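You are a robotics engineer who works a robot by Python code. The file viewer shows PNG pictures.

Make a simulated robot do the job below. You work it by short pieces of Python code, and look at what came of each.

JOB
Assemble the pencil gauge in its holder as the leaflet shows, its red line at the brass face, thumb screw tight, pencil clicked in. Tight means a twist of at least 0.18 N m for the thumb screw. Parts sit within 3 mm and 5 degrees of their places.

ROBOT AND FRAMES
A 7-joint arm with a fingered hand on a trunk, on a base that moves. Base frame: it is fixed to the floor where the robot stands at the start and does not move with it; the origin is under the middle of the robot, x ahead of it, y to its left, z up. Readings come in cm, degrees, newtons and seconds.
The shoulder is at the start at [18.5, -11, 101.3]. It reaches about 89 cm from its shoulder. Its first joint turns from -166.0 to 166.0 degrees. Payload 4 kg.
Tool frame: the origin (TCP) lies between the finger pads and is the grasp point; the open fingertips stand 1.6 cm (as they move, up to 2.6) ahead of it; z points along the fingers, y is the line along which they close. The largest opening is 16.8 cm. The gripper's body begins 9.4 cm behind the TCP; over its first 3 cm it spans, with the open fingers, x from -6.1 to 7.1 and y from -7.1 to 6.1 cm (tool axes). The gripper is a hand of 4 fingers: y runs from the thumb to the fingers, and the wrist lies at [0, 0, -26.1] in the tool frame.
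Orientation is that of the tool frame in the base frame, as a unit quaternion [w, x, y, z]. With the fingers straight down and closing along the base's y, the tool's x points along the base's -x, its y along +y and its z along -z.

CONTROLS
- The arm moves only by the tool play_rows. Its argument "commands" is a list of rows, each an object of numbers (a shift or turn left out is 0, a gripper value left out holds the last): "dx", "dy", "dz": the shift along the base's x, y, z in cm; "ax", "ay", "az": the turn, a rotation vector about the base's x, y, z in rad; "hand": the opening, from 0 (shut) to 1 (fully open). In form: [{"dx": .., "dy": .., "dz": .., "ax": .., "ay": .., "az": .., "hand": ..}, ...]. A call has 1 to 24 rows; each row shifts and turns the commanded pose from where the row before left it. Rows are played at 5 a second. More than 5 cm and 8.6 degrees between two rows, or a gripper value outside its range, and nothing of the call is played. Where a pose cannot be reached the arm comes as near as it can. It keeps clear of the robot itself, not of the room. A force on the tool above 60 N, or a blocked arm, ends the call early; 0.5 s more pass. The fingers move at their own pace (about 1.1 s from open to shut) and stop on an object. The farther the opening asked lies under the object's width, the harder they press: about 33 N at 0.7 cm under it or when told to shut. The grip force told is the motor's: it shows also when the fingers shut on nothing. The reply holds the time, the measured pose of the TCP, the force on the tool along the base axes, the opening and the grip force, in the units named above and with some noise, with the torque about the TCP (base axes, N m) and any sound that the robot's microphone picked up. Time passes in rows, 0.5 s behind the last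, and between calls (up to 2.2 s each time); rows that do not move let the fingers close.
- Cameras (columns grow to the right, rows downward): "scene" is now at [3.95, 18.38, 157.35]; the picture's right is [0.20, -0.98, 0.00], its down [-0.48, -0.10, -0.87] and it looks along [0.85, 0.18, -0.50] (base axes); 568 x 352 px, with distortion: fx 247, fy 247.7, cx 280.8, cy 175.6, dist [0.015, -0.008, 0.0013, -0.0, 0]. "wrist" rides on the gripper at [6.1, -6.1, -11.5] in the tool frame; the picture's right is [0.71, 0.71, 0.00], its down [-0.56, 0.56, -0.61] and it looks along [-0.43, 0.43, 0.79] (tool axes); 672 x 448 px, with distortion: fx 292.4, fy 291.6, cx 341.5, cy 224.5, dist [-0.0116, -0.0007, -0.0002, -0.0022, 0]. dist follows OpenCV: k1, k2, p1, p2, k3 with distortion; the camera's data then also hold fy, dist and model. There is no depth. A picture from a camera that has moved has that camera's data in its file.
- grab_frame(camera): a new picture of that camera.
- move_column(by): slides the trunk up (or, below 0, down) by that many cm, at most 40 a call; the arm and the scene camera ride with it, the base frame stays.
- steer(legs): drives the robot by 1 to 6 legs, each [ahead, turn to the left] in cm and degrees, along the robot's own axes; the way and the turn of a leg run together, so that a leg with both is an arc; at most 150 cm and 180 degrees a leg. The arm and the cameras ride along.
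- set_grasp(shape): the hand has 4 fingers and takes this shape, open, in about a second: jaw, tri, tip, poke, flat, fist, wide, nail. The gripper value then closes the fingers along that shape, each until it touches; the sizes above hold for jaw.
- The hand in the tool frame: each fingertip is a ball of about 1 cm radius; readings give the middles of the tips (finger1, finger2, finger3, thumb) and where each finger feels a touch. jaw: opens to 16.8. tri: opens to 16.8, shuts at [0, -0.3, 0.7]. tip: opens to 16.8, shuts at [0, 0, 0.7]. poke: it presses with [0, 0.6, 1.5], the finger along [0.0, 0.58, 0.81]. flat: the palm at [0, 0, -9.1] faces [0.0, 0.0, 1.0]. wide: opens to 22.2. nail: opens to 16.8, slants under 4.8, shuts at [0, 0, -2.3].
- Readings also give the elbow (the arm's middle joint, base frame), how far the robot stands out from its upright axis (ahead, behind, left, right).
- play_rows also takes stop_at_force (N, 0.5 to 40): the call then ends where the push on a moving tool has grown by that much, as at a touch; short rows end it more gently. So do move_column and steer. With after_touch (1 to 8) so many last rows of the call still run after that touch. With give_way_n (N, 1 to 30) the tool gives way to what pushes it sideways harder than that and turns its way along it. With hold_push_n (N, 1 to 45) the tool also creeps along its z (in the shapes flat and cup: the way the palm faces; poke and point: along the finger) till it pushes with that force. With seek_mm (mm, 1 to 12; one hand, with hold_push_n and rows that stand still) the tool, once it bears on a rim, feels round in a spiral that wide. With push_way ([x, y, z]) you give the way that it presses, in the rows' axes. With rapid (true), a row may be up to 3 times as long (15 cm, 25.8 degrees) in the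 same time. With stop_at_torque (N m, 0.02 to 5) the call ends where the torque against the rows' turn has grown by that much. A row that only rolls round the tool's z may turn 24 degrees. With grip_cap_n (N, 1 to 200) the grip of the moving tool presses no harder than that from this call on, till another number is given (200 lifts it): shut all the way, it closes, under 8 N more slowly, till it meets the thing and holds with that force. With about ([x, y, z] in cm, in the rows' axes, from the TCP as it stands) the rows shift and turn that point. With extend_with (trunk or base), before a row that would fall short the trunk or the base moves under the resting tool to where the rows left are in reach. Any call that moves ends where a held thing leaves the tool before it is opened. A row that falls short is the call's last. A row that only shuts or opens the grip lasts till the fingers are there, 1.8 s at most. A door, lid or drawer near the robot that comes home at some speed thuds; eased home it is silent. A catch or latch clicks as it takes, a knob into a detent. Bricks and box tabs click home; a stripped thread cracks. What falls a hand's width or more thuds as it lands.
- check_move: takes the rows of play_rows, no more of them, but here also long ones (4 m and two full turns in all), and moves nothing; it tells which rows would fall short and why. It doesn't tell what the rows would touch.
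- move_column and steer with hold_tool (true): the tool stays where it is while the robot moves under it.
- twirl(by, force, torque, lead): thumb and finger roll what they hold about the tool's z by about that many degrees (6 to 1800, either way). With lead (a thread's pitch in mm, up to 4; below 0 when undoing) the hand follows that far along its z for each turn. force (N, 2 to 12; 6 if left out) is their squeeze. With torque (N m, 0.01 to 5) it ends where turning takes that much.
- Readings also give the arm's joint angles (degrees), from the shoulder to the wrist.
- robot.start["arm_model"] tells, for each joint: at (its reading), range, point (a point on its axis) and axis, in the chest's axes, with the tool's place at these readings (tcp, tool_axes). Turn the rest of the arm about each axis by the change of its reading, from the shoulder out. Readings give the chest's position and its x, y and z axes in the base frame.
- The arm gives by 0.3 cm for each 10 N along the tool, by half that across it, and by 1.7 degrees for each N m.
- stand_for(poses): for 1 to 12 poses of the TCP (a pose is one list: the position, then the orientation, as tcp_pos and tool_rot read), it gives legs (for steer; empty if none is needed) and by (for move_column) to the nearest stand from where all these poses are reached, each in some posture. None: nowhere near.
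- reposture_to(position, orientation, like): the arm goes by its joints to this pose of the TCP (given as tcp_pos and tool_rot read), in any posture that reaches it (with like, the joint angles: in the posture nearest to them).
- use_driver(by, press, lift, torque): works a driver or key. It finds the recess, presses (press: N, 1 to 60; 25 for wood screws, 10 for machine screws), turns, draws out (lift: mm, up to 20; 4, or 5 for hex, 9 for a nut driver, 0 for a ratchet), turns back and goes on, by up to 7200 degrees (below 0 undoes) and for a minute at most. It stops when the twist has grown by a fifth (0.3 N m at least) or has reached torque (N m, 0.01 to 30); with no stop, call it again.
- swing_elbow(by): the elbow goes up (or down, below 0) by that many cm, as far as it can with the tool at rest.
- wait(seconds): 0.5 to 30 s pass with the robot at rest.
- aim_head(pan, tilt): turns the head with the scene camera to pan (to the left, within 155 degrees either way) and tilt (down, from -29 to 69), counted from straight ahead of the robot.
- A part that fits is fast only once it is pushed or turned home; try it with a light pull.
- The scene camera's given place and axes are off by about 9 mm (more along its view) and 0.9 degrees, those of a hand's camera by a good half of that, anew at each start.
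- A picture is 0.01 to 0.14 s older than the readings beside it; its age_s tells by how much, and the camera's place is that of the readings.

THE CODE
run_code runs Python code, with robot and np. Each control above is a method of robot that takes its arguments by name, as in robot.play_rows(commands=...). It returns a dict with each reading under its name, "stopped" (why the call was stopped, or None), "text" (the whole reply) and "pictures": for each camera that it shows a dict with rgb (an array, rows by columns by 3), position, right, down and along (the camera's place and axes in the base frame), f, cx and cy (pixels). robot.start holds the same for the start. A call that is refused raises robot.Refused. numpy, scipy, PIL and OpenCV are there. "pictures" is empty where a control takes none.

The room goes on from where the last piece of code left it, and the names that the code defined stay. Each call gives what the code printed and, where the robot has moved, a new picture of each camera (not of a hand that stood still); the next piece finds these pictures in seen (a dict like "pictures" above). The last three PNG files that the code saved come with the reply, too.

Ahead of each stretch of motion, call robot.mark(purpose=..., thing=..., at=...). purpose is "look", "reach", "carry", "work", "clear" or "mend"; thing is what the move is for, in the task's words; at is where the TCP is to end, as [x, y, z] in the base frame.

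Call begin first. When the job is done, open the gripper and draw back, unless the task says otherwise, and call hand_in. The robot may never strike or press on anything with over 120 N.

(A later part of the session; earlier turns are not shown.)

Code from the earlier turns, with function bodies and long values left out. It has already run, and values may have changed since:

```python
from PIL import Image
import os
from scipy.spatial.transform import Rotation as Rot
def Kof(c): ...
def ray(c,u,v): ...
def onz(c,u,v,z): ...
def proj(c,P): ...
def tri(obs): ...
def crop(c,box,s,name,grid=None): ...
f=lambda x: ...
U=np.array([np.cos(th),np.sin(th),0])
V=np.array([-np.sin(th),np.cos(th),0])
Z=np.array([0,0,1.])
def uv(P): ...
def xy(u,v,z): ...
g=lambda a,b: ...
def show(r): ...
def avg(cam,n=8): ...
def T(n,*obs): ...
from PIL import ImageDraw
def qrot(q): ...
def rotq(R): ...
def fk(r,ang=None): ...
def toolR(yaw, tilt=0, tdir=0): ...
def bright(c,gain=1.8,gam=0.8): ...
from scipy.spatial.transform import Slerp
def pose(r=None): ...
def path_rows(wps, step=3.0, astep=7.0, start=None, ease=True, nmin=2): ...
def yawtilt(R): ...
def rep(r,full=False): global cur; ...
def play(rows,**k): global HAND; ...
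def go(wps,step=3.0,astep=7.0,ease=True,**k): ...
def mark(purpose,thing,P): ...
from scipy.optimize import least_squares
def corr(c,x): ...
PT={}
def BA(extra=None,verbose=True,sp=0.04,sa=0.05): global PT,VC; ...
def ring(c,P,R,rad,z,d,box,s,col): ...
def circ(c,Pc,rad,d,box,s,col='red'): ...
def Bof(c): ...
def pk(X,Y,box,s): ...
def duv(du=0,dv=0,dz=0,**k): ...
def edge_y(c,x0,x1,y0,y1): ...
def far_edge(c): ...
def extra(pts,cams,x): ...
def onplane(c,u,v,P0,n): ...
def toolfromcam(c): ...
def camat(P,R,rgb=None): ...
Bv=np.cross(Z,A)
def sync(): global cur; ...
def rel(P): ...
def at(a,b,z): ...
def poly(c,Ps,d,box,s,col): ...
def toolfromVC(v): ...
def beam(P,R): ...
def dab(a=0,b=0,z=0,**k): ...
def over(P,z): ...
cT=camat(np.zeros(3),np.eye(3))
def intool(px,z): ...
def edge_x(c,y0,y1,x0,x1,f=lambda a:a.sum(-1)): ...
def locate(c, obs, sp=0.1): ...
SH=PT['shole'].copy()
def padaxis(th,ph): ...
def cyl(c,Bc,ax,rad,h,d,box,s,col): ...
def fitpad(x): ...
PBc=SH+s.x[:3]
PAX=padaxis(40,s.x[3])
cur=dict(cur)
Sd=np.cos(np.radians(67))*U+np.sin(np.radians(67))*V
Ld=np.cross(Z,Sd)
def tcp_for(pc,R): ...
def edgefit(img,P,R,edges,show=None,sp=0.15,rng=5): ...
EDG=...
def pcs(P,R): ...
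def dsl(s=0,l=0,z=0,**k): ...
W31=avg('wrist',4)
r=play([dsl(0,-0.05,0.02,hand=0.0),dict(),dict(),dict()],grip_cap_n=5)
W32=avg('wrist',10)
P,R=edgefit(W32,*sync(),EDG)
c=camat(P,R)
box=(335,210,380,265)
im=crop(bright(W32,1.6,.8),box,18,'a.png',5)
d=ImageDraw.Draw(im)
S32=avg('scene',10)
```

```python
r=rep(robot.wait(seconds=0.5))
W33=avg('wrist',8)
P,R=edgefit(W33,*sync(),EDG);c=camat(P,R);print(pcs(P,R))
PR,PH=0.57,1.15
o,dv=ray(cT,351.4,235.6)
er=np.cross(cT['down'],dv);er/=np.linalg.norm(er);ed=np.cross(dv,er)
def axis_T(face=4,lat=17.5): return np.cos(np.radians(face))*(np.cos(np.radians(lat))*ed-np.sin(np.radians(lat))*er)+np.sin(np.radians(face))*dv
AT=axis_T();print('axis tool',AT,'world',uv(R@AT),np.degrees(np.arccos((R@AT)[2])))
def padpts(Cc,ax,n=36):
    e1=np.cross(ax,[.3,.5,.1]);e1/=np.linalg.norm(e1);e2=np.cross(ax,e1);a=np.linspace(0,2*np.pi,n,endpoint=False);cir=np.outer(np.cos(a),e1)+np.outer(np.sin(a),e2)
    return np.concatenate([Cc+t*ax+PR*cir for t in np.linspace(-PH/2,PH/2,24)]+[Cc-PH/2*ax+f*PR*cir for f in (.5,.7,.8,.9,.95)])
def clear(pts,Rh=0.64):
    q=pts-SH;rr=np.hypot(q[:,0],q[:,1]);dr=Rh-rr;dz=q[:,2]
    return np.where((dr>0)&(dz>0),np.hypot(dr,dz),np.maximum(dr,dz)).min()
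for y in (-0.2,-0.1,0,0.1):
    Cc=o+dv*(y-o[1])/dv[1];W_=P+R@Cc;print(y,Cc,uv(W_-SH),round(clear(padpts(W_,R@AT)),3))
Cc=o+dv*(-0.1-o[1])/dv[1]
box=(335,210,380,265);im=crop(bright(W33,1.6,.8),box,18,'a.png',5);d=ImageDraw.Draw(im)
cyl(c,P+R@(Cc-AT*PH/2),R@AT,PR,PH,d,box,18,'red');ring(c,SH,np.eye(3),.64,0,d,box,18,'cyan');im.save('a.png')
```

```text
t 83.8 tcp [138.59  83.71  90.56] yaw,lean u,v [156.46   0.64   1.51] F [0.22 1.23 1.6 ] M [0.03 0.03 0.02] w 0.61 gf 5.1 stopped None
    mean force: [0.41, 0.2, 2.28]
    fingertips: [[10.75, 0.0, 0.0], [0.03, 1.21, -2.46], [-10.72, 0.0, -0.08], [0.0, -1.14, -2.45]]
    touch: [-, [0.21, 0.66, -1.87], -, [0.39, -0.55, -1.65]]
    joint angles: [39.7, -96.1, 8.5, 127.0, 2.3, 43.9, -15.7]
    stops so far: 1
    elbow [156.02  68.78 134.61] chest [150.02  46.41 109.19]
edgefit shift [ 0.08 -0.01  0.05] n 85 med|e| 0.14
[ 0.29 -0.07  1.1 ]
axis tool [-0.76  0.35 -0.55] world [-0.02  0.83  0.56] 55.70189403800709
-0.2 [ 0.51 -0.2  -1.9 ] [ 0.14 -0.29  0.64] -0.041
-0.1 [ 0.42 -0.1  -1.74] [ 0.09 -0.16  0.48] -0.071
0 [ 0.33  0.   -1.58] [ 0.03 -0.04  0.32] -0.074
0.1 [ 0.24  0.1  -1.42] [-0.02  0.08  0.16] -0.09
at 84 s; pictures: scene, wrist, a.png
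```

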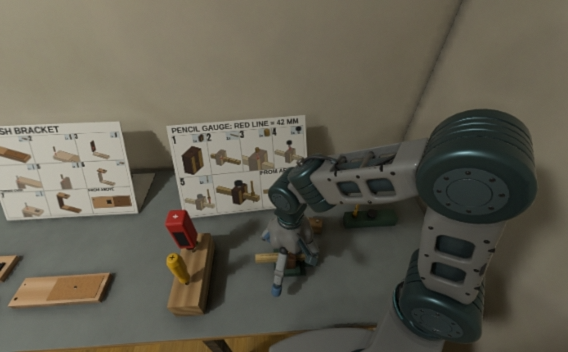

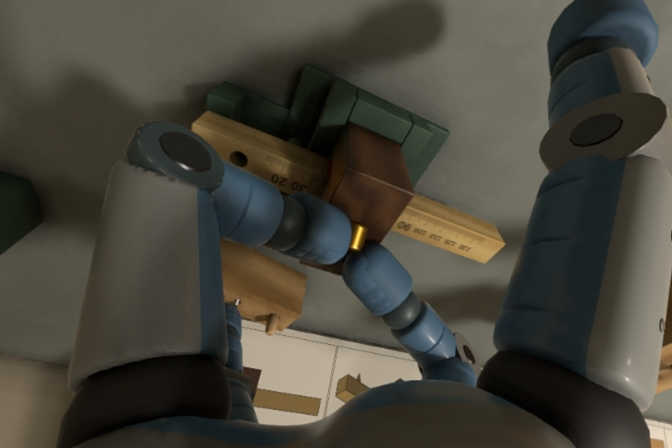

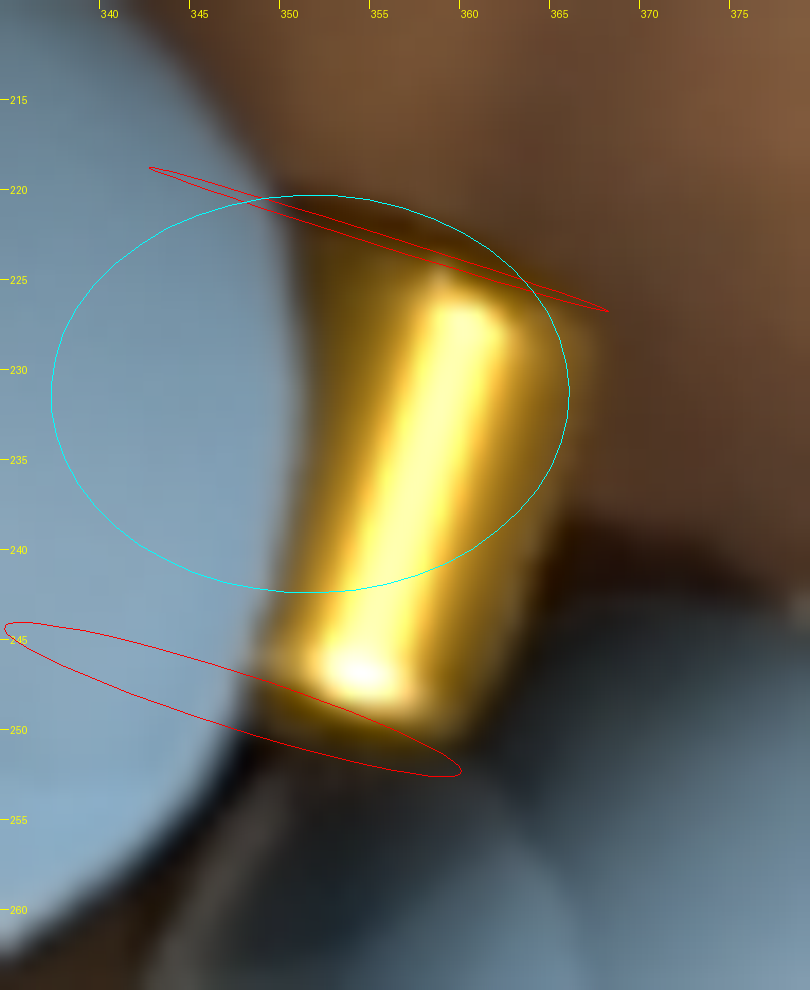

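```python
Cc=o+dv*(-0.04-o[1])/dv[1]
def lowest(Rn):
    # height of the pad's centre above the lowest point of the pinching tips, and above the spread fingers' lowest point
    nails=np.array([[sx*.58,sy*.5,-1.48] for sx in(-1,1) for sy in(-1,1)])
    balls=np.array([[0,1.2,-2.45],[0,-1.15,-2.45]])
    h1=max(-((nails-Cc)@Rn.T)[:,2].min(),-((balls-Cc)@Rn.T)[:,2].min()+1.0)
    sp=np.array([[10.2,0,.3],[-10.2,0,.3],[11.3,0,-.35],[-11.3,0,-.35]])
    h2=-((sp-Cc)@Rn.T)[:,2].min()+1.15
    return h1,h2
for pitch in (20,24,26,28,30):
  for roll in (0,8,16,24):
    Rn=R@Rot.from_rotvec([0,np.radians(-pitch),0]).as_matrix()
    best=None
    for sg in(1,-1):
        Rq=Rot.from_rotvec(Sd*np.radians(roll*sg)).as_matrix()@Rot.from_rotvec(-Ld*np.radians(pitch)).as_matrix()@R
        a=Rq@AT;t=np.degrees(np.arccos(a[2]))
        if best is None or t<best[0]: best=(t,sg,Rq)
    t,sg,Rq=best;h1,h2=lowest(Rq);tr=np.radians(t)
    print(pitch,roll*sg,'lean %.1f'%t,'centre h %.2f'%h1,'N %.2f C %.2f'%(h1-PH/2*np.cos(tr)+PR*np.sin(tr),h1-PH/2*np.cos(tr)-PR*np.sin(tr)),'finger over bench %.2f'%(SH[2]+h1-h2-85.1))
```

```text
20 0 lean 38.1 centre h 0.23 N 0.13 C -0.57 finger over bench 0.42
20 8 lean 34.2 centre h 0.29 N 0.14 C -0.51 finger over bench 0.54
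20 16 lean 31.7 centre h 0.45 N 0.26 C -0.34 finger over bench 0.87
20 24 lean 30.9 centre h 0.64 N 0.44 C -0.15 finger over bench 1.33
24 0 lean 34.9 centre h 0.24 N 0.09 C -0.56 finger over bench -0.15
24 8 lean 30.7 centre h 0.30 N 0.10 C -0.49 finger over bench -0.02
24 16 lean 28.0 centre h 0.45 N 0.21 C -0.32 finger over bench 0.32
24 24 lean 27.2 centre h 0.64 N 0.39 C -0.13 finger over bench 0.80
26 0 lean 33.3 centre h 0.24 N 0.08 C -0.55 finger over bench -0.42
26 8 lean 28.9 centre h 0.30 N 0.08 C -0.48 finger over bench -0.29
26 16 lean 26.1 centre h 0.45 N 0.19 C -0.32 finger over bench 0.05
26 24 lean 25.4 centre h 0.64 N 0.36 C -0.12 finger over bench 0.55
28 0 lean 31.8 centre h 0.25 N 0.06 C -0.54 finger over bench -0.69
28 8 lean 27.2 centre h 0.31 N 0.06 C -0.46 finger over bench -0.55
28 16 lean 24.2 centre h 0.45 N 0.16 C -0.30 finger over bench -0.20
28 24 lean 23.6 centre h 0.64 N 0.34 C -0.11 finger over bench 0.31
30 0 lean 30.3 centre h 0.25 N 0.04 C -0.53 finger over bench -0.97
30 8 lean 25.4 centre h 0.31 N 0.04 C -0.45 finger over bench -0.82
30 16 lean 22.3 centre h 0.46 N 0.14 C -0.29 finger over bench -0.46
30 24 lean 21.8 centre h 0.64 N 0.32 C -0.10 finger over bench 0.06
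at 84 s; pictures: none, as the robot has not moved
```

```python
R0=R.copy();P0=P.copy();C0=P0+R0@Cc
def Rof(f,pitch=28,roll=19): return Rot.from_rotvec(f*Rot.from_matrix(Rot.from_rotvec(Sd*np.radians(roll)).as_matrix()@Rot.from_rotvec(-Ld*np.radians(pitch)).as_matrix()).as_rotvec()).as_matrix()@R0
Rf=Rof(1);af=Rf@AT;print('final axis',uv(af),np.degrees(np.arccos(af[2])),lowest(Rf))
Cf=SH-1.27*Bv+0.8*Z
rows,_=path_rows([(Cf-Rf@Cc,Rf)],start=pose());print(robot.check_move(commands=rows)['text'])
cur=dict(cur);cur['tcp_pos']=P0;cur['tool_rot']=rotq(R0)
Ra=Rof(0.25)
mark('mend','brass pad',Cf-Rf@Cc)
r=go([(C0+0.3*Z-Rof(.05)@Cc,Rof(.05)),(C0+0.75*Z-0.1*Bv-Ra@Cc,Ra)],step=0.3,astep=3,ease=False)
W34=avg('wrist',6);r34=r
box=(335,210,380,265)
ims=[crop(bright(x,1.6,.8),box,15,'t.png',5) for x in (W33,W34)]
o_=Image.new('RGB',(675*2,825));[o_.paste(im,(675*i,0)) for i,im in enumerate(ims)];o_.save('b.png');os.remove('t.png')
```

```text
final axis [0.11 0.39 0.92] 23.67673398057443 (np.float64(0.5233122158897412), np.float64(7.266222823864732))
every row is in reach
fingertips at the last pose, as now bent (base frame): [[150.2, 29.9, 86.5], [156.5, 35.2, 93.8], [165.2, 41.6, 96.6], [158.2, 33.7, 93.0]]
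t 85.1 tcp [138.46  84.12  91.43] yaw,lean u,v [156.03  -0.6   10.11] F [-1.2   0.13  0.3 ] M [ 0.02 -0.    0.  ] w 0.39 gf 5.1 stopped None
    fingertips: [[10.18, 0.0, 0.31], [-0.03, 1.15, -2.24], [-10.16, -0.03, 0.19], [0.0, -1.13, -2.41]]
    touch: [-, [0.19, 0.62, -1.43], -, [0.29, -0.45, -1.5]]
    joint angles: [39.8, -103.8, 3.5, 132.6, 10.8, 37.8, -12.7]
    joints allow a turn about the tool's z of: [190.0, -160.0]
    stops so far: 1
    elbow [157.5   67.13 135.04] chest [150.    46.44 109.19]
at 85 s; pictures: scene, wrist, b.png
```

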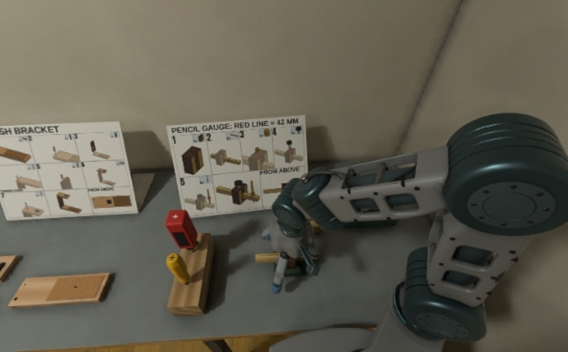

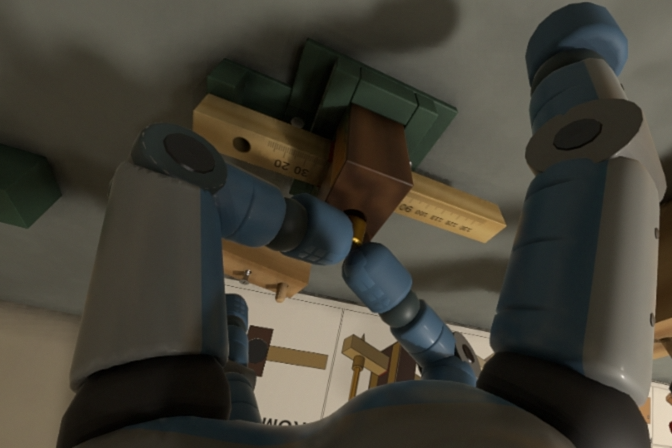

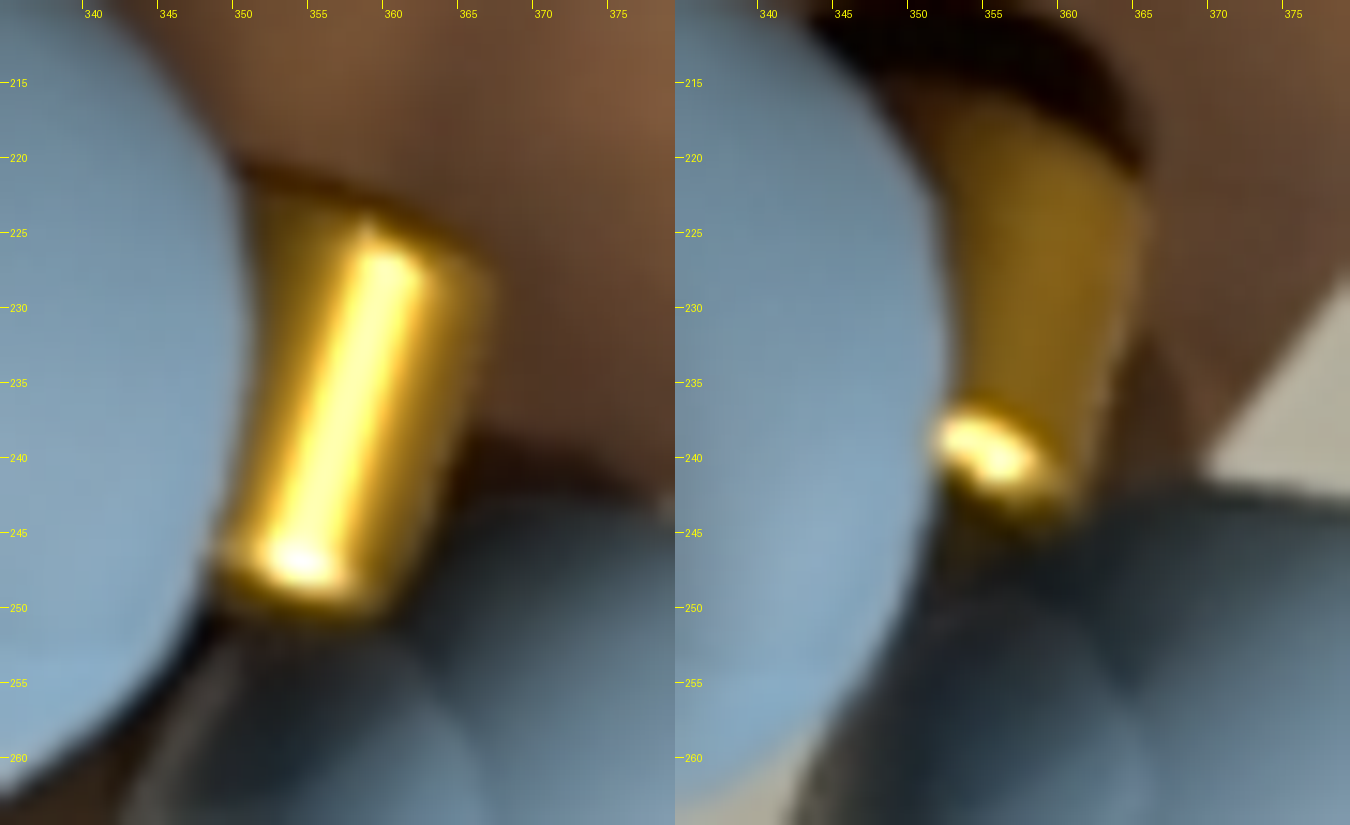

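```python
W35=avg('wrist',10)
P,R=edgefit(W35,*sync(),EDG,((280,110,440,290),6,'c.png'));c=camat(P,R);print(pcs(P,R),yawtilt(R))
box=(335,200,380,260);im=crop(bright(W35,3,.6),box,18,'a.png',5);d=ImageDraw.Draw(im)
ring(c,SH,np.eye(3),.64,0,d,box,18,'cyan');im.save('a.png')
print(np.abs(W35['rgb']-W34['rgb'])[205:255,340:375].mean())
```

```text
edgefit shift [ 0.1  -0.09  0.05] n 86 med|e| 0.24
[ 0.19 -0.11  1.91] [155.96  -0.53  10.08]
0.865111111111111
at 85 s; pictures: c.png, a.png
```

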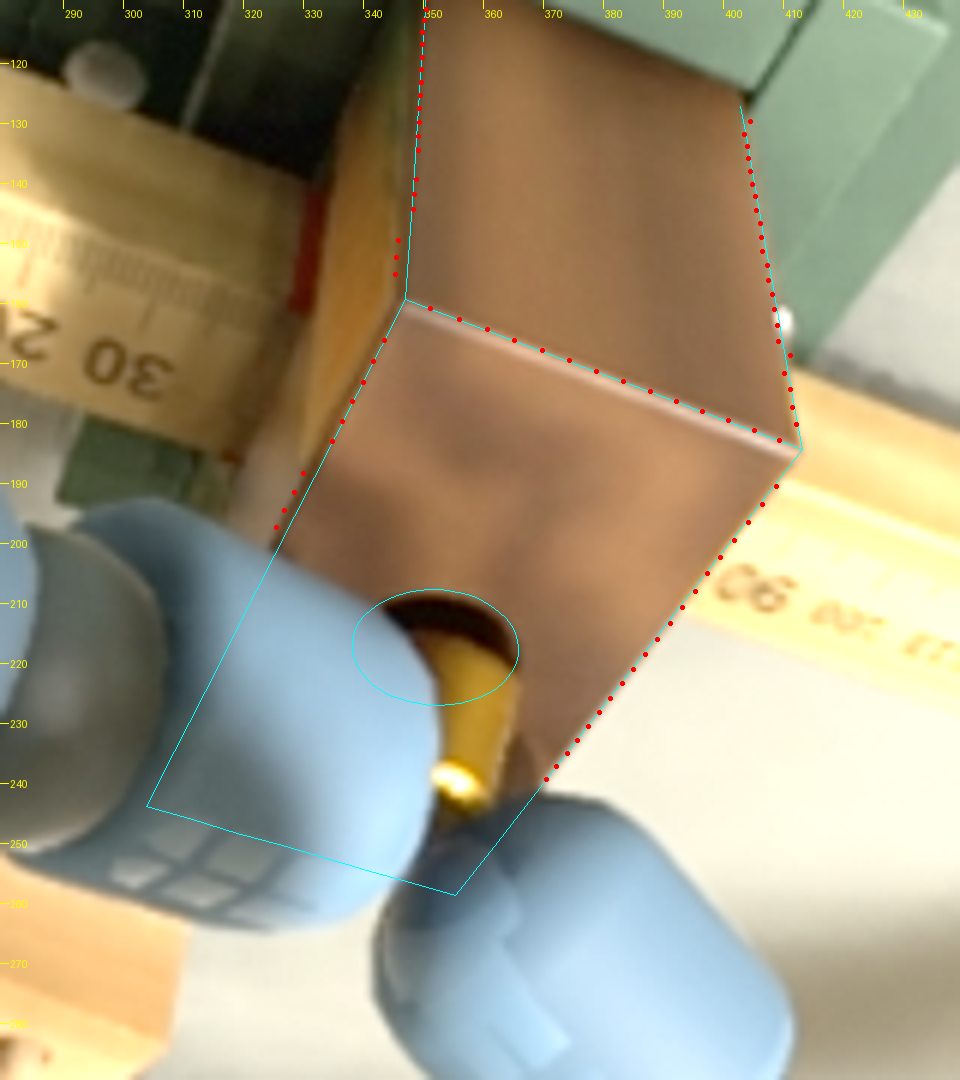

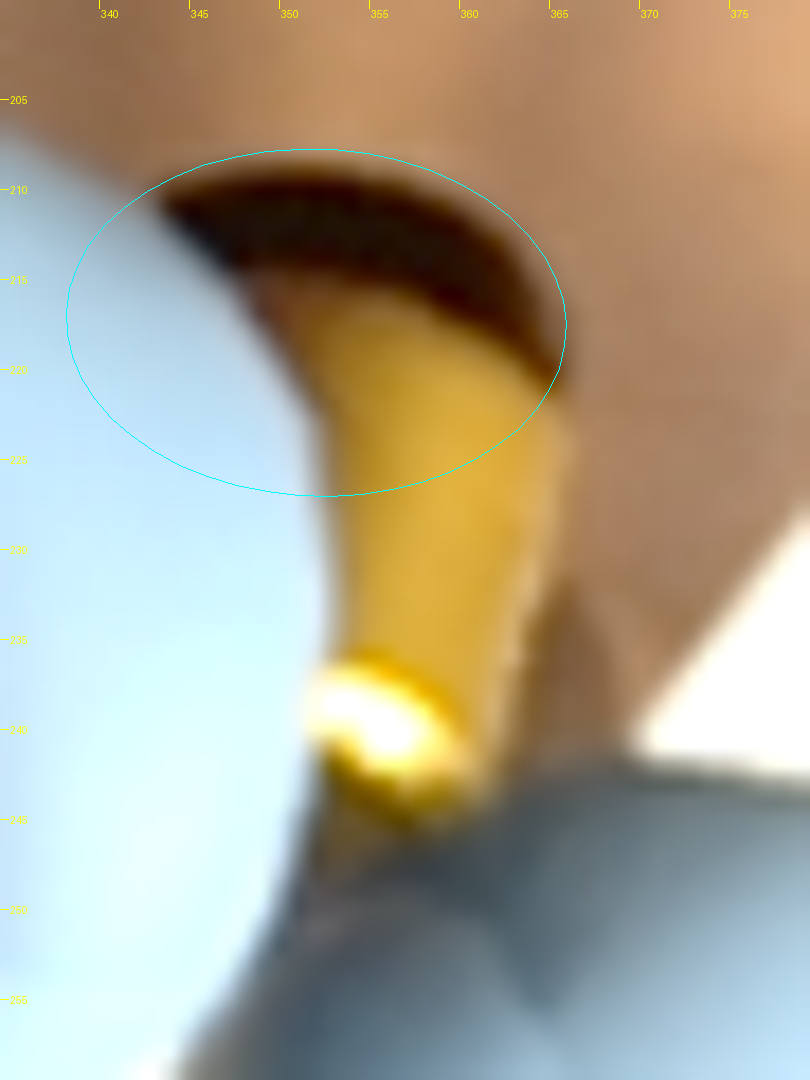

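```python
from scipy.spatial import ConvexHull
def rcyl(Cc_,ax,rad=.57,h=1.15,b=.12,n=72):
    e1=np.cross(ax,[.3,.5,.1]);e1/=np.linalg.norm(e1);e2=np.cross(ax,e1);a=np.linspace(0,2*np.pi,n,endpoint=False);cir=np.outer(np.cos(a),e1)+np.outer(np.sin(a),e2)
    return np.concatenate([Cc_+sg*(h/2-b+b*np.sin(t))*ax+(rad-b+b*np.cos(t))*cir for sg in(-1,1) for t in np.linspace(0,np.pi/2,6)])
def hulld(c,pts,px):
    H=ConvexHull(proj(c,pts));return (np.array(px)@H.equations[:,:2].T+H.equations[:,2]).max(1)
Ldir=-0.67*U-0.19*V+0.72*Z
def glint(c,Cc_,ax,rad=.57,h=1.15,b=.12):
    v=np.array(c['position'])-Cc_;v/=np.linalg.norm(v);hv=v+Ldir;hv/=np.linalg.norm(hv);rho=hv-(hv@ax)*ax;rho/=np.linalg.norm(rho)
    return proj(c,Cc_+(h/2-b)*ax+(rad-b)*rho+b*hv)[0]
def axw(x): a=x[0]*U+x[1]*V+Z;return a/np.linalg.norm(a)
def fitp(c,px,gl,C_init,a_init,cons,goff=(0,0)):
    def res(x):
        Cc_=C_init+x[:3];ax=axw(x[3:]);return np.concatenate([hulld(c,rcyl(Cc_,ax),px)/.3,(glint(c,Cc_,ax)+goff-gl)/.5,cons(Cc_,ax)])
    s=least_squares(res,[0,0,0,*a_init],diff_step=None,x_scale=.1);sd=np.sqrt(np.diag(np.linalg.inv(s.jac.T@s.jac)))
    ax=axw(s.x[3:]);print('centre',uv(C_init+s.x[:3]-SH),'axis',uv(ax),'lean %.1f dir %.0f'%(np.degrees(np.arccos(ax[2])),np.degrees(np.arctan2(uv(ax)[1],uv(ax)[0]))),'sd',sd,'res',s.fun)
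    return C_init+s.x[:3],ax
# check on the leaning pad of W29 (whole outline seen)
b29=(320,220)
px29=[pk(X,Y,b29,18) for X,Y in [(742,385),(700,520),(660,700),(635,785),(560,822),(400,785),(250,738),(195,700),(180,630),(215,480),(560,268),(680,325)]]
fitp(VC['W29'],px29,pk(497,690,b29,18),PBc+.575*PAX,(.33,.78),lambda C_,a:[(C_[2]-SH[2]-.27)/.05])
bb=(335,200)
px35=[pk(X,Y,bb,18) for X,Y in [(255,268),(315,268),(385,287),(455,320),(515,362),(555,398),(574,440),(555,540),(530,650),(508,750)]]
mid=P+R@np.array([0.24,0.03,-1.47])
def cons(C_,a):
    w=mid-C_;w=w-(w@a)*a;return [(w@R[:,1])/.05,(w@R[:,0])/.3]
C35,A35=fitp(c,px35,pk(368,717,bb,18),mid-.3*Z,(0,.4),cons)
print('tool',R.T@(C35-P),R.T@A35,'nail at t=',(mid-C35)@A35,'clear',clear(padpts(C35,A35)))
box=(335,200,380,260);im=crop(bright(W35,3,.6),box,18,'a.png',5);d=ImageDraw.Draw(im)
q=proj(c,rcyl(C35,A35));H=ConvexHull(q);d.line([tuple((q[i]+.5-np.array(box[:2]))*18) for i in list(H.vertices)+[H.vertices[0]]],fill='red');cyl(c,C35-.575*A35,A35,.45,1.15,d,box,18,'blue');im.save('a.png')
```

```text
centre [0.1  0.08 0.37] axis [0.29 0.52 0.8 ] lean 36.6 dir 61 sd [0.01 0.04 0.04 0.02 0.03] res [ 2.2  -0.44  1.35  1.57  1.19 -1.01  0.59  0.71  0.43  2.45 -0.22 -0.17
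  1.93  1.42  2.02]
centre [0.   0.01 0.83] axis [0.1  0.35 0.93] lean 21.4 dir 73 sd [0.01 0.06 0.06 0.04 0.06] res [ 0.71  1.15  0.29 -0.84 -1.57 -0.54  0.02  0.33  1.22  2.15  3.24  1.83
  0.33 -0.02]
tool [ 0.35 -0.01 -1.31] [-0.5   0.12 -0.86] nail at t= 0.19775593913903114 clear 0.23459662359570374
at 85 s; pictures: a.png
```

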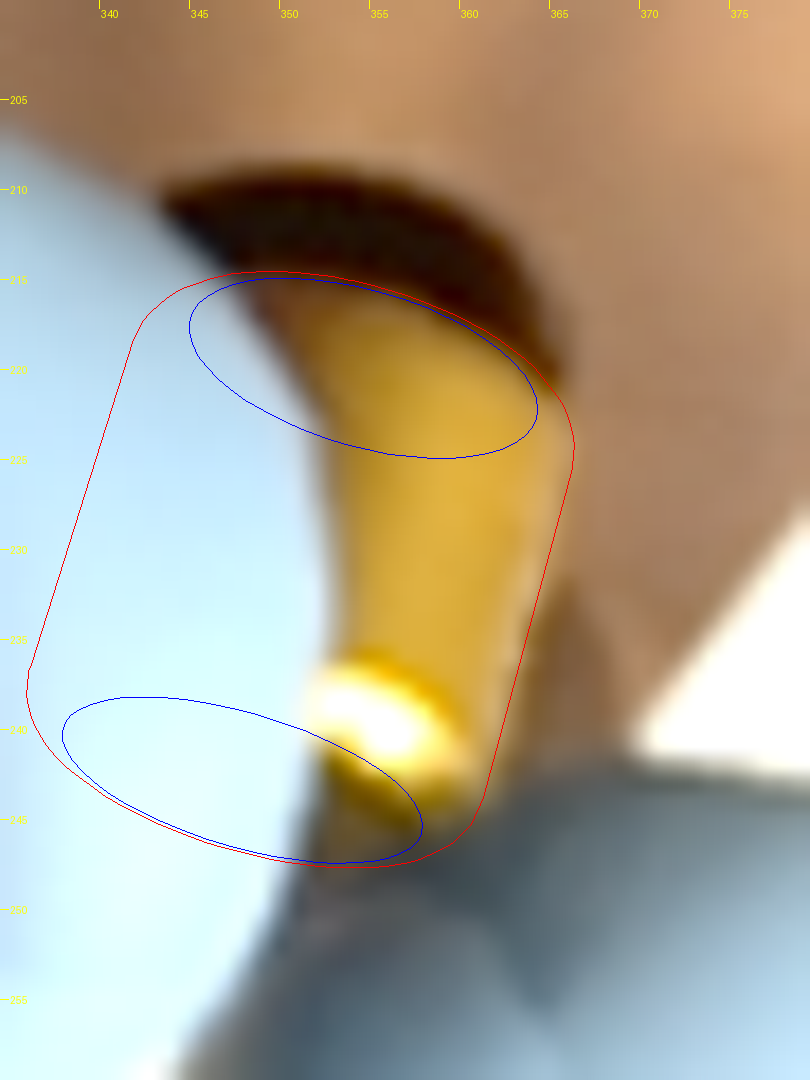

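```python
C35,A35=fitp(c,px35,pk(368,717,bb,18),mid-.3*Z,(0,.4),cons,goff=(-1.2,-0.7))
Cc=R.T@(C35-P);AT=R.T@A35;print(Cc,AT)
rv=np.cross(A35,Z);ang=np.degrees(np.arcsin(np.linalg.norm(rv)));rv/=np.linalg.norm(rv)
for dg in (12,15,18,21,ang):
    Rq=Rot.from_rotvec(rv*np.radians(dg)).as_matrix()@R;h1,h2=lowest(Rq);print(round(dg,1),yawtilt(Rq),'h1 %.2f'%h1,'min centre h for finger %.2f'%(85.1+h2-SH[2]))
```

```text
centre [ 0.   -0.    0.85] axis [0.1  0.33 0.94] lean 20.1 dir 73 sd [0.01 0.06 0.06 0.04 0.06] res [ 1.05  1.32  0.35 -0.85 -1.53 -0.48  0.02  0.06  0.76  1.53  1.38  0.32
  0.52 -0.09]
[ 0.35 -0.02 -1.33] [-0.48  0.11 -0.87]
12 [157.06   2.94  21.52] h1 -0.01 min centre h for finger -0.55
15 [157.38   3.77  24.38] h1 0.01 min centre h for finger -0.11
18 [157.71   4.58  27.23] h1 0.02 min centre h for finger 0.32
21 [158.05   5.37  30.08] h1 0.04 min centre h for finger 0.72
20.1 [157.95   5.14  29.26] h1 0.04 min centre h for finger 0.61
at 85 s; pictures: none, as the robot has not moved
```

```python
cur=dict(cur);cur['tcp_pos']=P;cur['tool_rot']=rotq(R)
Cg=C35+0.08*Z
wps=[]
for f in (0.25,.5,.75,1):
    Rq=Rot.from_rotvec(rv*np.radians(16*f)).as_matrix()@R;wps.append((Cg-Rq@Cc,Rq))
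mark('mend','brass pad',wps[-1][0])
r=go(wps,step=1,astep=3.5,stop_at_force=4)
W36=avg('wrist',8);r36=r
P,R=edgefit(W36,*sync(),EDG,((280,110,440,290),6,'c.png'));c=camat(P,R)
print('pad centre',uv(P+R@Cc-SH),'axis',uv(R@AT))
box=(335,200,380,260);im=crop(bright(W36,3,.6),box,18,'a.png',5);d=ImageDraw.Draw(im)
def drawpad(c,C_,A_,d,box,s):
    q=proj(c,rcyl(C_,A_));H=ConvexHull(q);d.line([tuple((q[i]+.5-np.array(box[:2]))*s) for i in list(H.vertices)+[H.vertices[0]]],fill='red')
drawpad(c,P+R@Cc,R@AT,d,box,18);ring(c,SH,np.eye(3),.64,0,d,box,18,'cyan');im.save('a.png')
```

```text
t 87.0 tcp [138.69  84.3   91.52] yaw,lean u,v [157.45   3.97  25.21] F [-0.06  0.82  0.  ] M [-0.02 -0.02 -0.01] w 0.31 gf 3.1 stopped None
    fingertips: [[11.15, 0.01, -0.12], [-0.07, 1.08, -2.28], [-10.98, -0.05, -0.23], [0.02, -1.08, -2.34]]
    touch: [-, [0.05, 0.64, -1.38], -, [0.24, -0.6, -1.33]]
    joint angles: [34.2, -119.6, 3.7, 139.5, 31.1, 32.9, -2.7]
    joints allow a turn about the tool's z of: [180.0, -170.0]
    stops so far: 1
    elbow [155.55  66.21 135.17] chest [150.03  46.42 109.19]
edgefit shift [ 0.03  0.14 -0.07] n 93 med|e| 0.24
pad centre [0.03 0.06 0.73] axis [0.02 0.07 1.  ]
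at 87 s; pictures: scene, wrist, c.png, a.png
```

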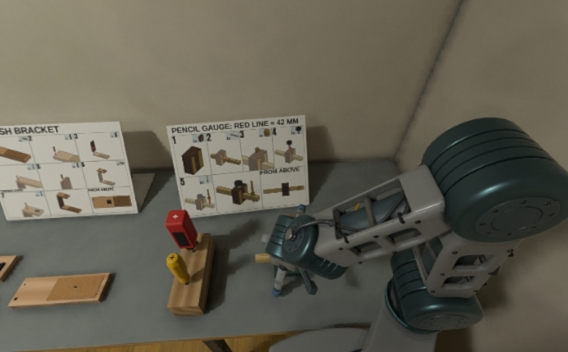

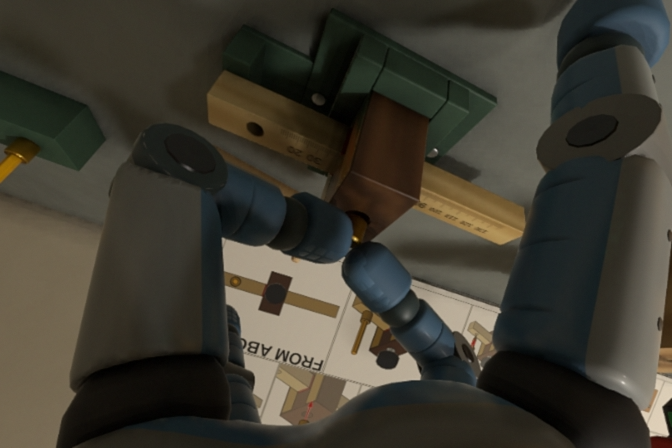

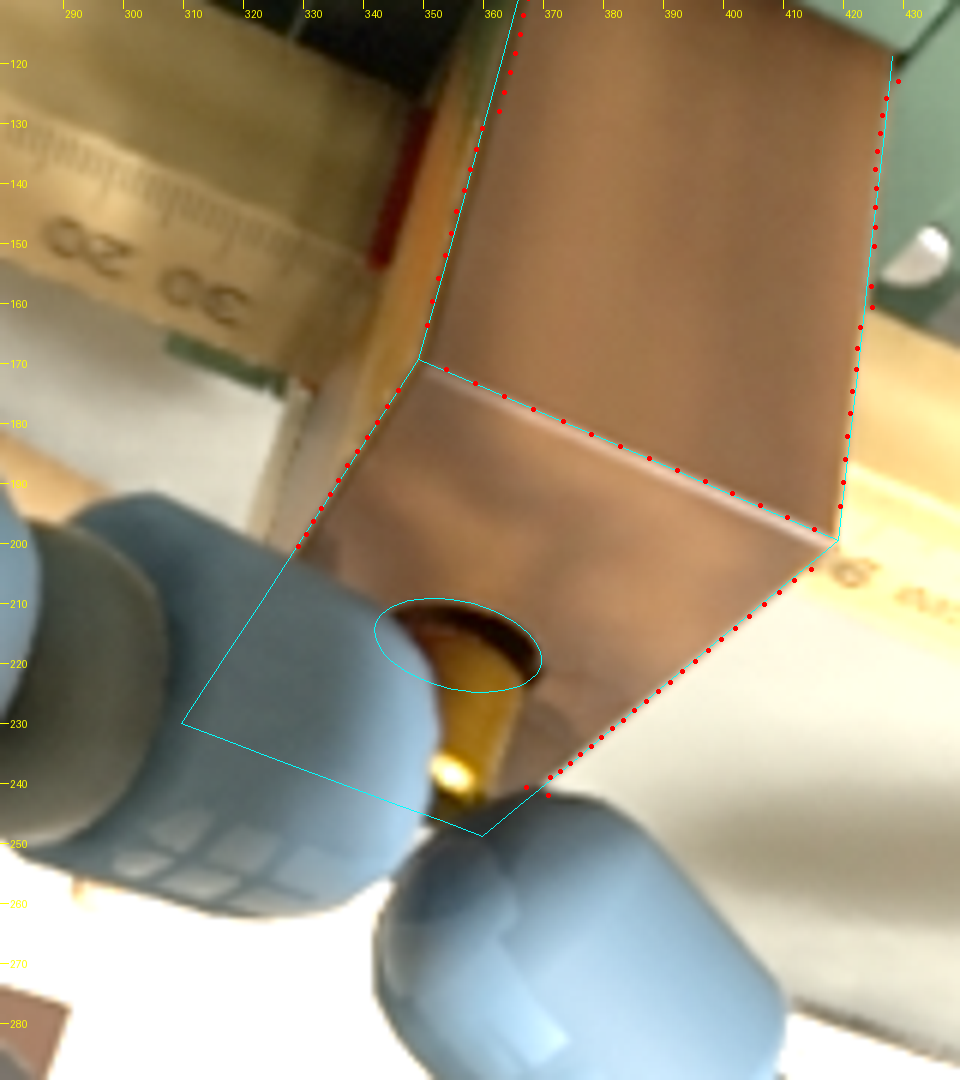

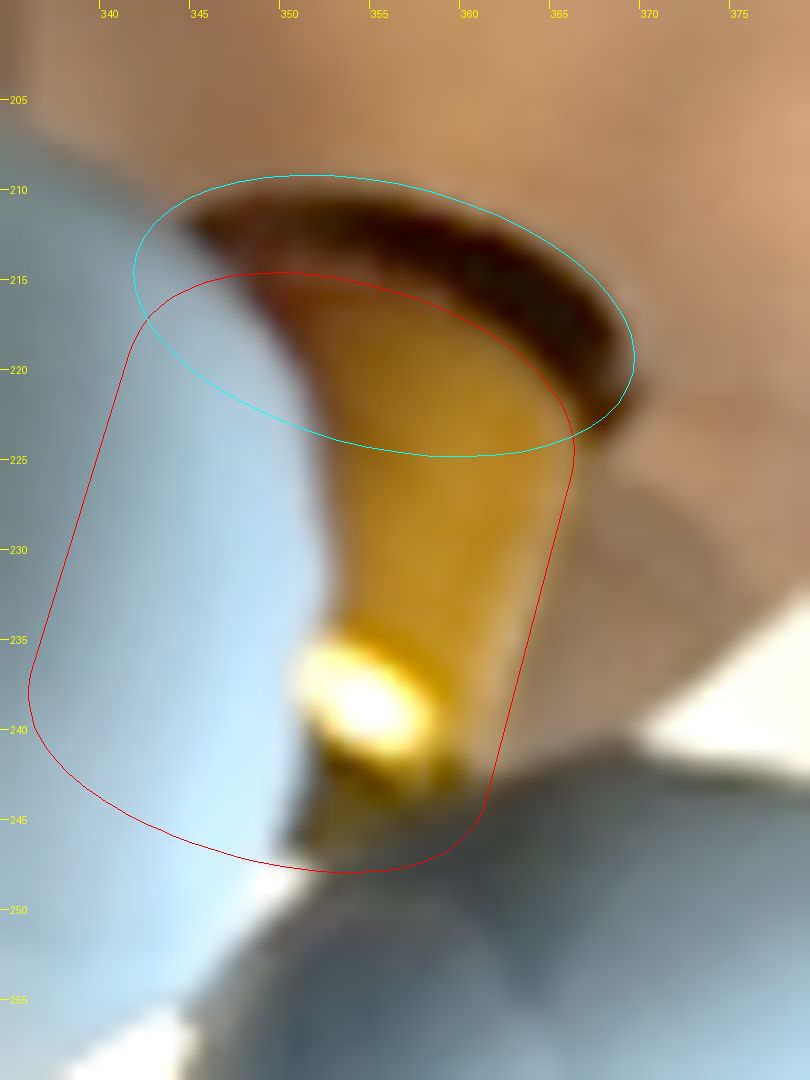

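```python
mark('work','brass pad',pose()[0]-0.5*Z)
r=play([duv(-0.02,-0.03,-0.12),duv(0,0,-0.12),duv(0,0,-0.12),duv(0,0,-0.12)],stop_at_force=2)
W37=avg('wrist',8);r37=r
P,R=edgefit(W37,*sync(),EDG);c=camat(P,R)
print('pad centre',uv(P+R@Cc-SH),'axis',uv(R@AT))
box=(335,200,380,260);im=crop(bright(W37,3,.6),box,18,'a.png',5);d=ImageDraw.Draw(im)
drawpad(c,P+R@Cc,R@AT,d,box,18);ring(c,SH,np.eye(3),.64,0,d,box,18,'cyan');im.save('a.png')
```

```text
t 88.1 tcp [138.53  84.15  91.18] yaw,lean u,v [157.6    3.94  25.23] F [ 0.51  0.06 -0.9 ] M [ 0.01 -0.02  0.  ] w 0.31 gf 3.0 stopped None
    fingertips: [[11.21, 0.02, -0.33], [-0.07, 1.08, -2.28], [-11.12, 0.03, -0.28], [0.02, -1.08, -2.34]]
    touch: [-, [0.09, 0.61, -1.36], -, [0.16, -0.59, -1.38]]
    joint angles: [34.0, -119.5, 4.7, 139.6, 30.7, 32.0, -1.9]
    joints allow a turn about the tool's z of: [180.0, -170.0]
    stops so far: 1
    elbow [154.86  66.38 134.87] chest [150.02  46.41 109.19]
edgefit shift [ 0.06  0.06 -0.19] n 77 med|e| 0.36
pad centre [-0.05 -0.09  0.27] axis [0.02 0.07 1.  ]
at 88 s; pictures: scene, wrist, a.png
```

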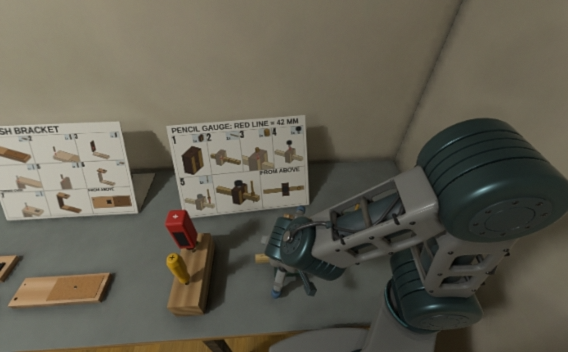

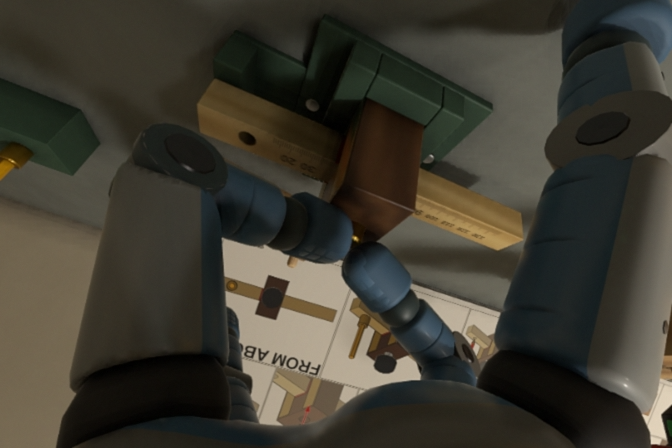

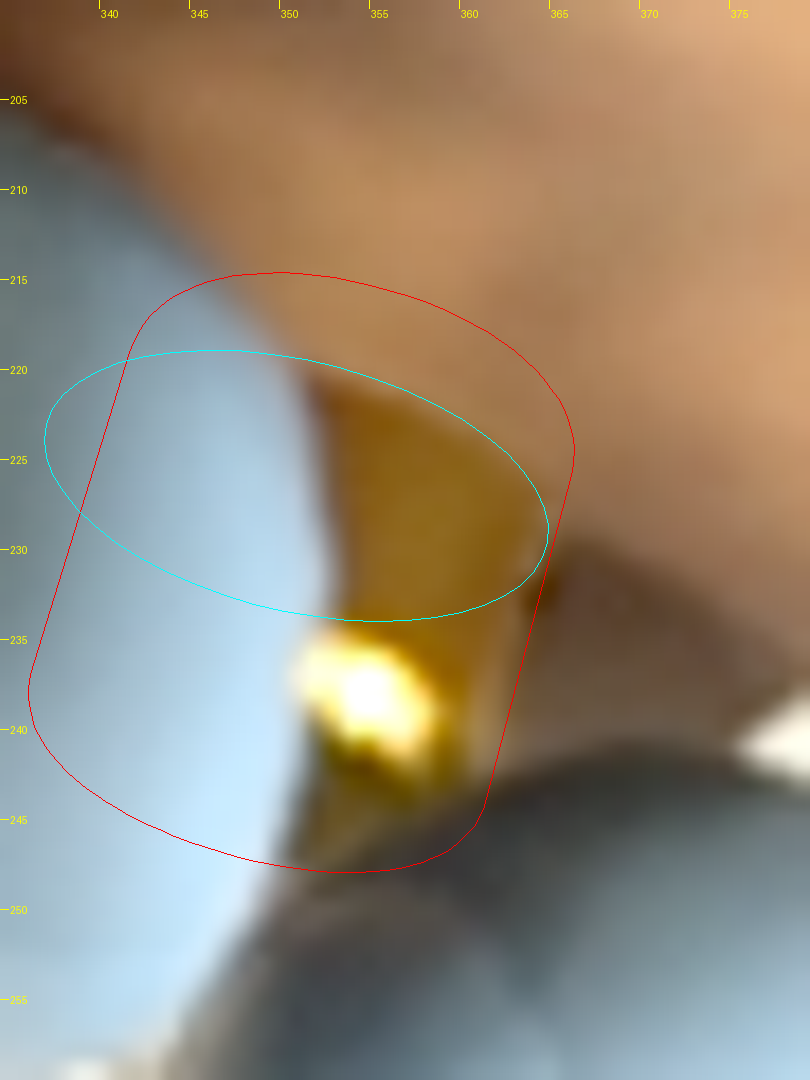

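```python
r=play([dict(hand=0.125),dict(),dict()])
W38=avg('wrist',8);r38=r
crop(bright(W38,3,.6),(310,190,400,270),10,'a.png',5)
```

```text
t 89.6 tcp [138.53  84.15  91.19] yaw,lean u,v [157.6    3.94  25.23] F [-0.54  0.98 -0.4 ] M [0.01 0.01 0.02] w 2.03 gf 0.1 stopped None
    mean force: [0.04, 0.12, 0.14]
    fingertips: [[12.4, -0.07, -1.3], [0.01, 1.97, -2.23], [-12.41, 0.0, -1.14], [0.0, -2.01, -2.37]]
    joint angles: [34.0, -119.5, 4.7, 139.6, 30.7, 32.0, -1.9]
    joints allow a turn about the tool's z of: [180.0, -170.0]
    stops so far: 1
    elbow [154.86  66.38 134.87] chest [150.02  46.41 109.19]
at 90 s; pictures: scene, wrist, a.png
```

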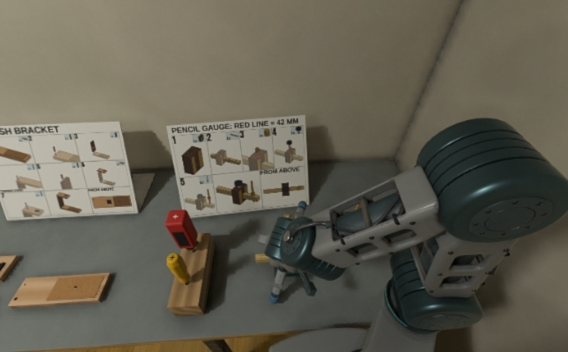

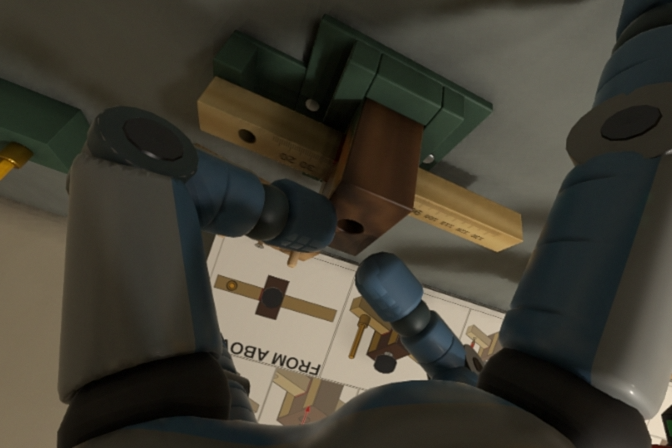

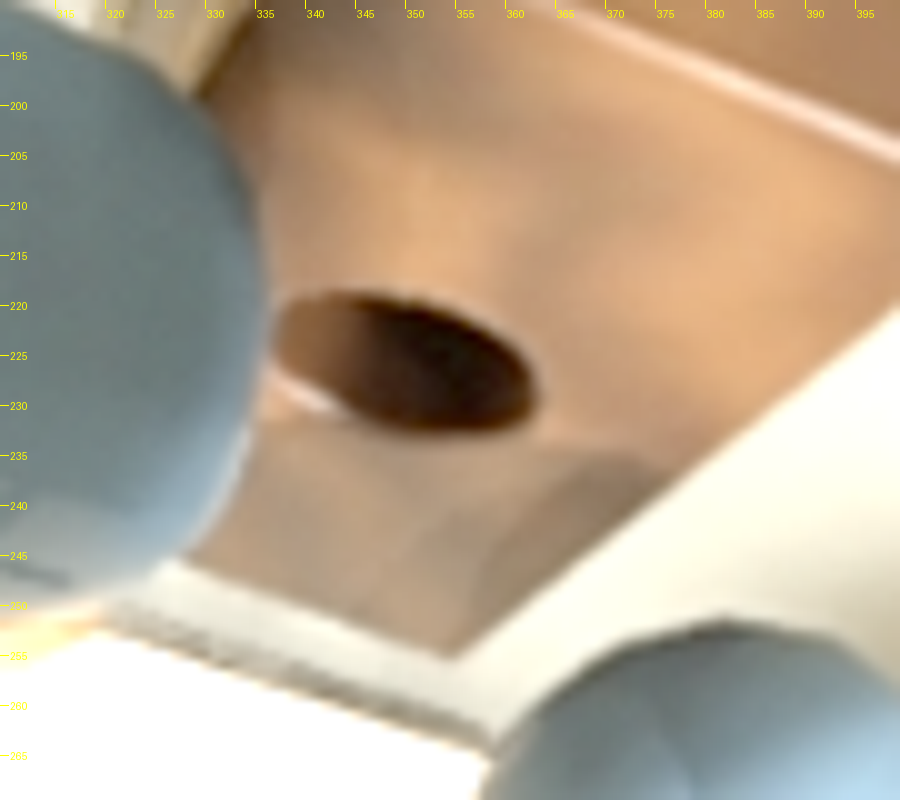

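```python
P,R=sync()
Rp=toolR(133.3)
SC=PT['screw'].copy()
mark('clear','brass pad',P+[0,0,4])
Rh=Slerp([0,1],Rot.from_matrix([R,Rp]))([.15,.6]).as_matrix()
rows,_=path_rows([(P+3*Z,Rh[0],0.13),(xy(144,86.5,98.5),Rh[1],0.4),(xy(157,91.5,101.5),Rp,0.85),(over(SC,100.5),Rp,1.0)],step=2.8)
print(len(rows),robot.check_move(commands=rows)['text'])
mark('reach','thumb screw',over(SC,90.4))
r=play(rows,grip_cap_n=200)
r=rep(robot.set_grasp(shape='tip'));HAND=1.0
P,R=sync()
r=go([(over(SC,96.5),Rp,0.45),(over(SC,92.6),Rp,0.245)],step=1.6)
W39=avg('wrist',6);r39=r
P,R=sync();c=camat(P,R)
box=(270,140,430,290);im=crop(bright(W39,2.5,.7),box,7,'a.png',10);d=ImageDraw.Draw(im)
ring(c,SC,np.eye(3),1.42,0,d,box,7,'cyan')
for t in r['fingertips']: circ(c,P+R@np.array(t),1,d,box,7)
im.save('a.png')
```

```text
15 every row is in reach
fingertips at the last pose, as now bent (base frame): [[176.0, 32.6, 101.7], [186.4, 39.6, 102.7], [198.5, 43.0, 101.6], [188.1, 36.0, 102.7]]
t 93.0 tcp [166.09  94.62 100.49] yaw,lean u,v [133.26  -0.1   -0.06] F [-0.28 -0.09 -0.2 ] M [ 0.01 -0.01  0.  ] w 16.67 gf 0.0 stopped None
    fingertips: [[12.4, -0.07, -1.3], [0.06, 9.32, 0.69], [-12.41, 0.0, -1.14], [0.05, -9.28, 0.58]]
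    joint angles: [58.8, -61.3, 7.2, 106.2, -0.3, 66.7, -44.4]
    joints allow a turn about the tool's z of: [220.0, -130.0]
    stops so far: 1
    elbow [165.4   66.98 134.7 ] chest [150.03  46.42 109.19]
t 93.9 tcp [166.07  94.58 100.5 ] yaw,lean u,v [133.26   0.06  -0.1 ] F [-0.73 -0.98  0.8 ] M [ 0.03 -0.03 -0.02] w 16.68 gf 0.0 stopped None
    fingertips: [[12.4, -0.07, -1.3], [0.06, 9.32, 0.69], [-12.41, 0.0, -1.14], [0.05, -9.28, 0.58]]
    joint angles: [58.8, -61.5, 7.1, 106.3, 0.0, 66.6, -44.4]
    stops so far: 1
    elbow [165.24  66.58 134.51] chest [150.03  46.42 109.19]
t 96.0 tcp [165.66  94.75  92.37] yaw,lean u,v [133.26   0.06  -0.1 ] F [0.63 0.31 0.6 ] M [ 0.01 -0.02 -0.02] w 4.89 gf 10.8 stopped None
    fingertips: [[12.53, 0.05, -1.3], [0.08, 3.55, 0.73], [-12.38, -0.07, -1.32], [0.01, -3.34, 0.67]]
    joint angles: [62.2, -66.1, 16.3, 111.6, 0.0, 52.2, -43.3]
    joints allow a turn about the tool's z of: [220.0, -130.0]
    stops so far: 1
    elbow [165.81  70.16 133.13] chest [150.03  46.4  109.22]
at 96 s; pictures: scene, wrist, a.png
```

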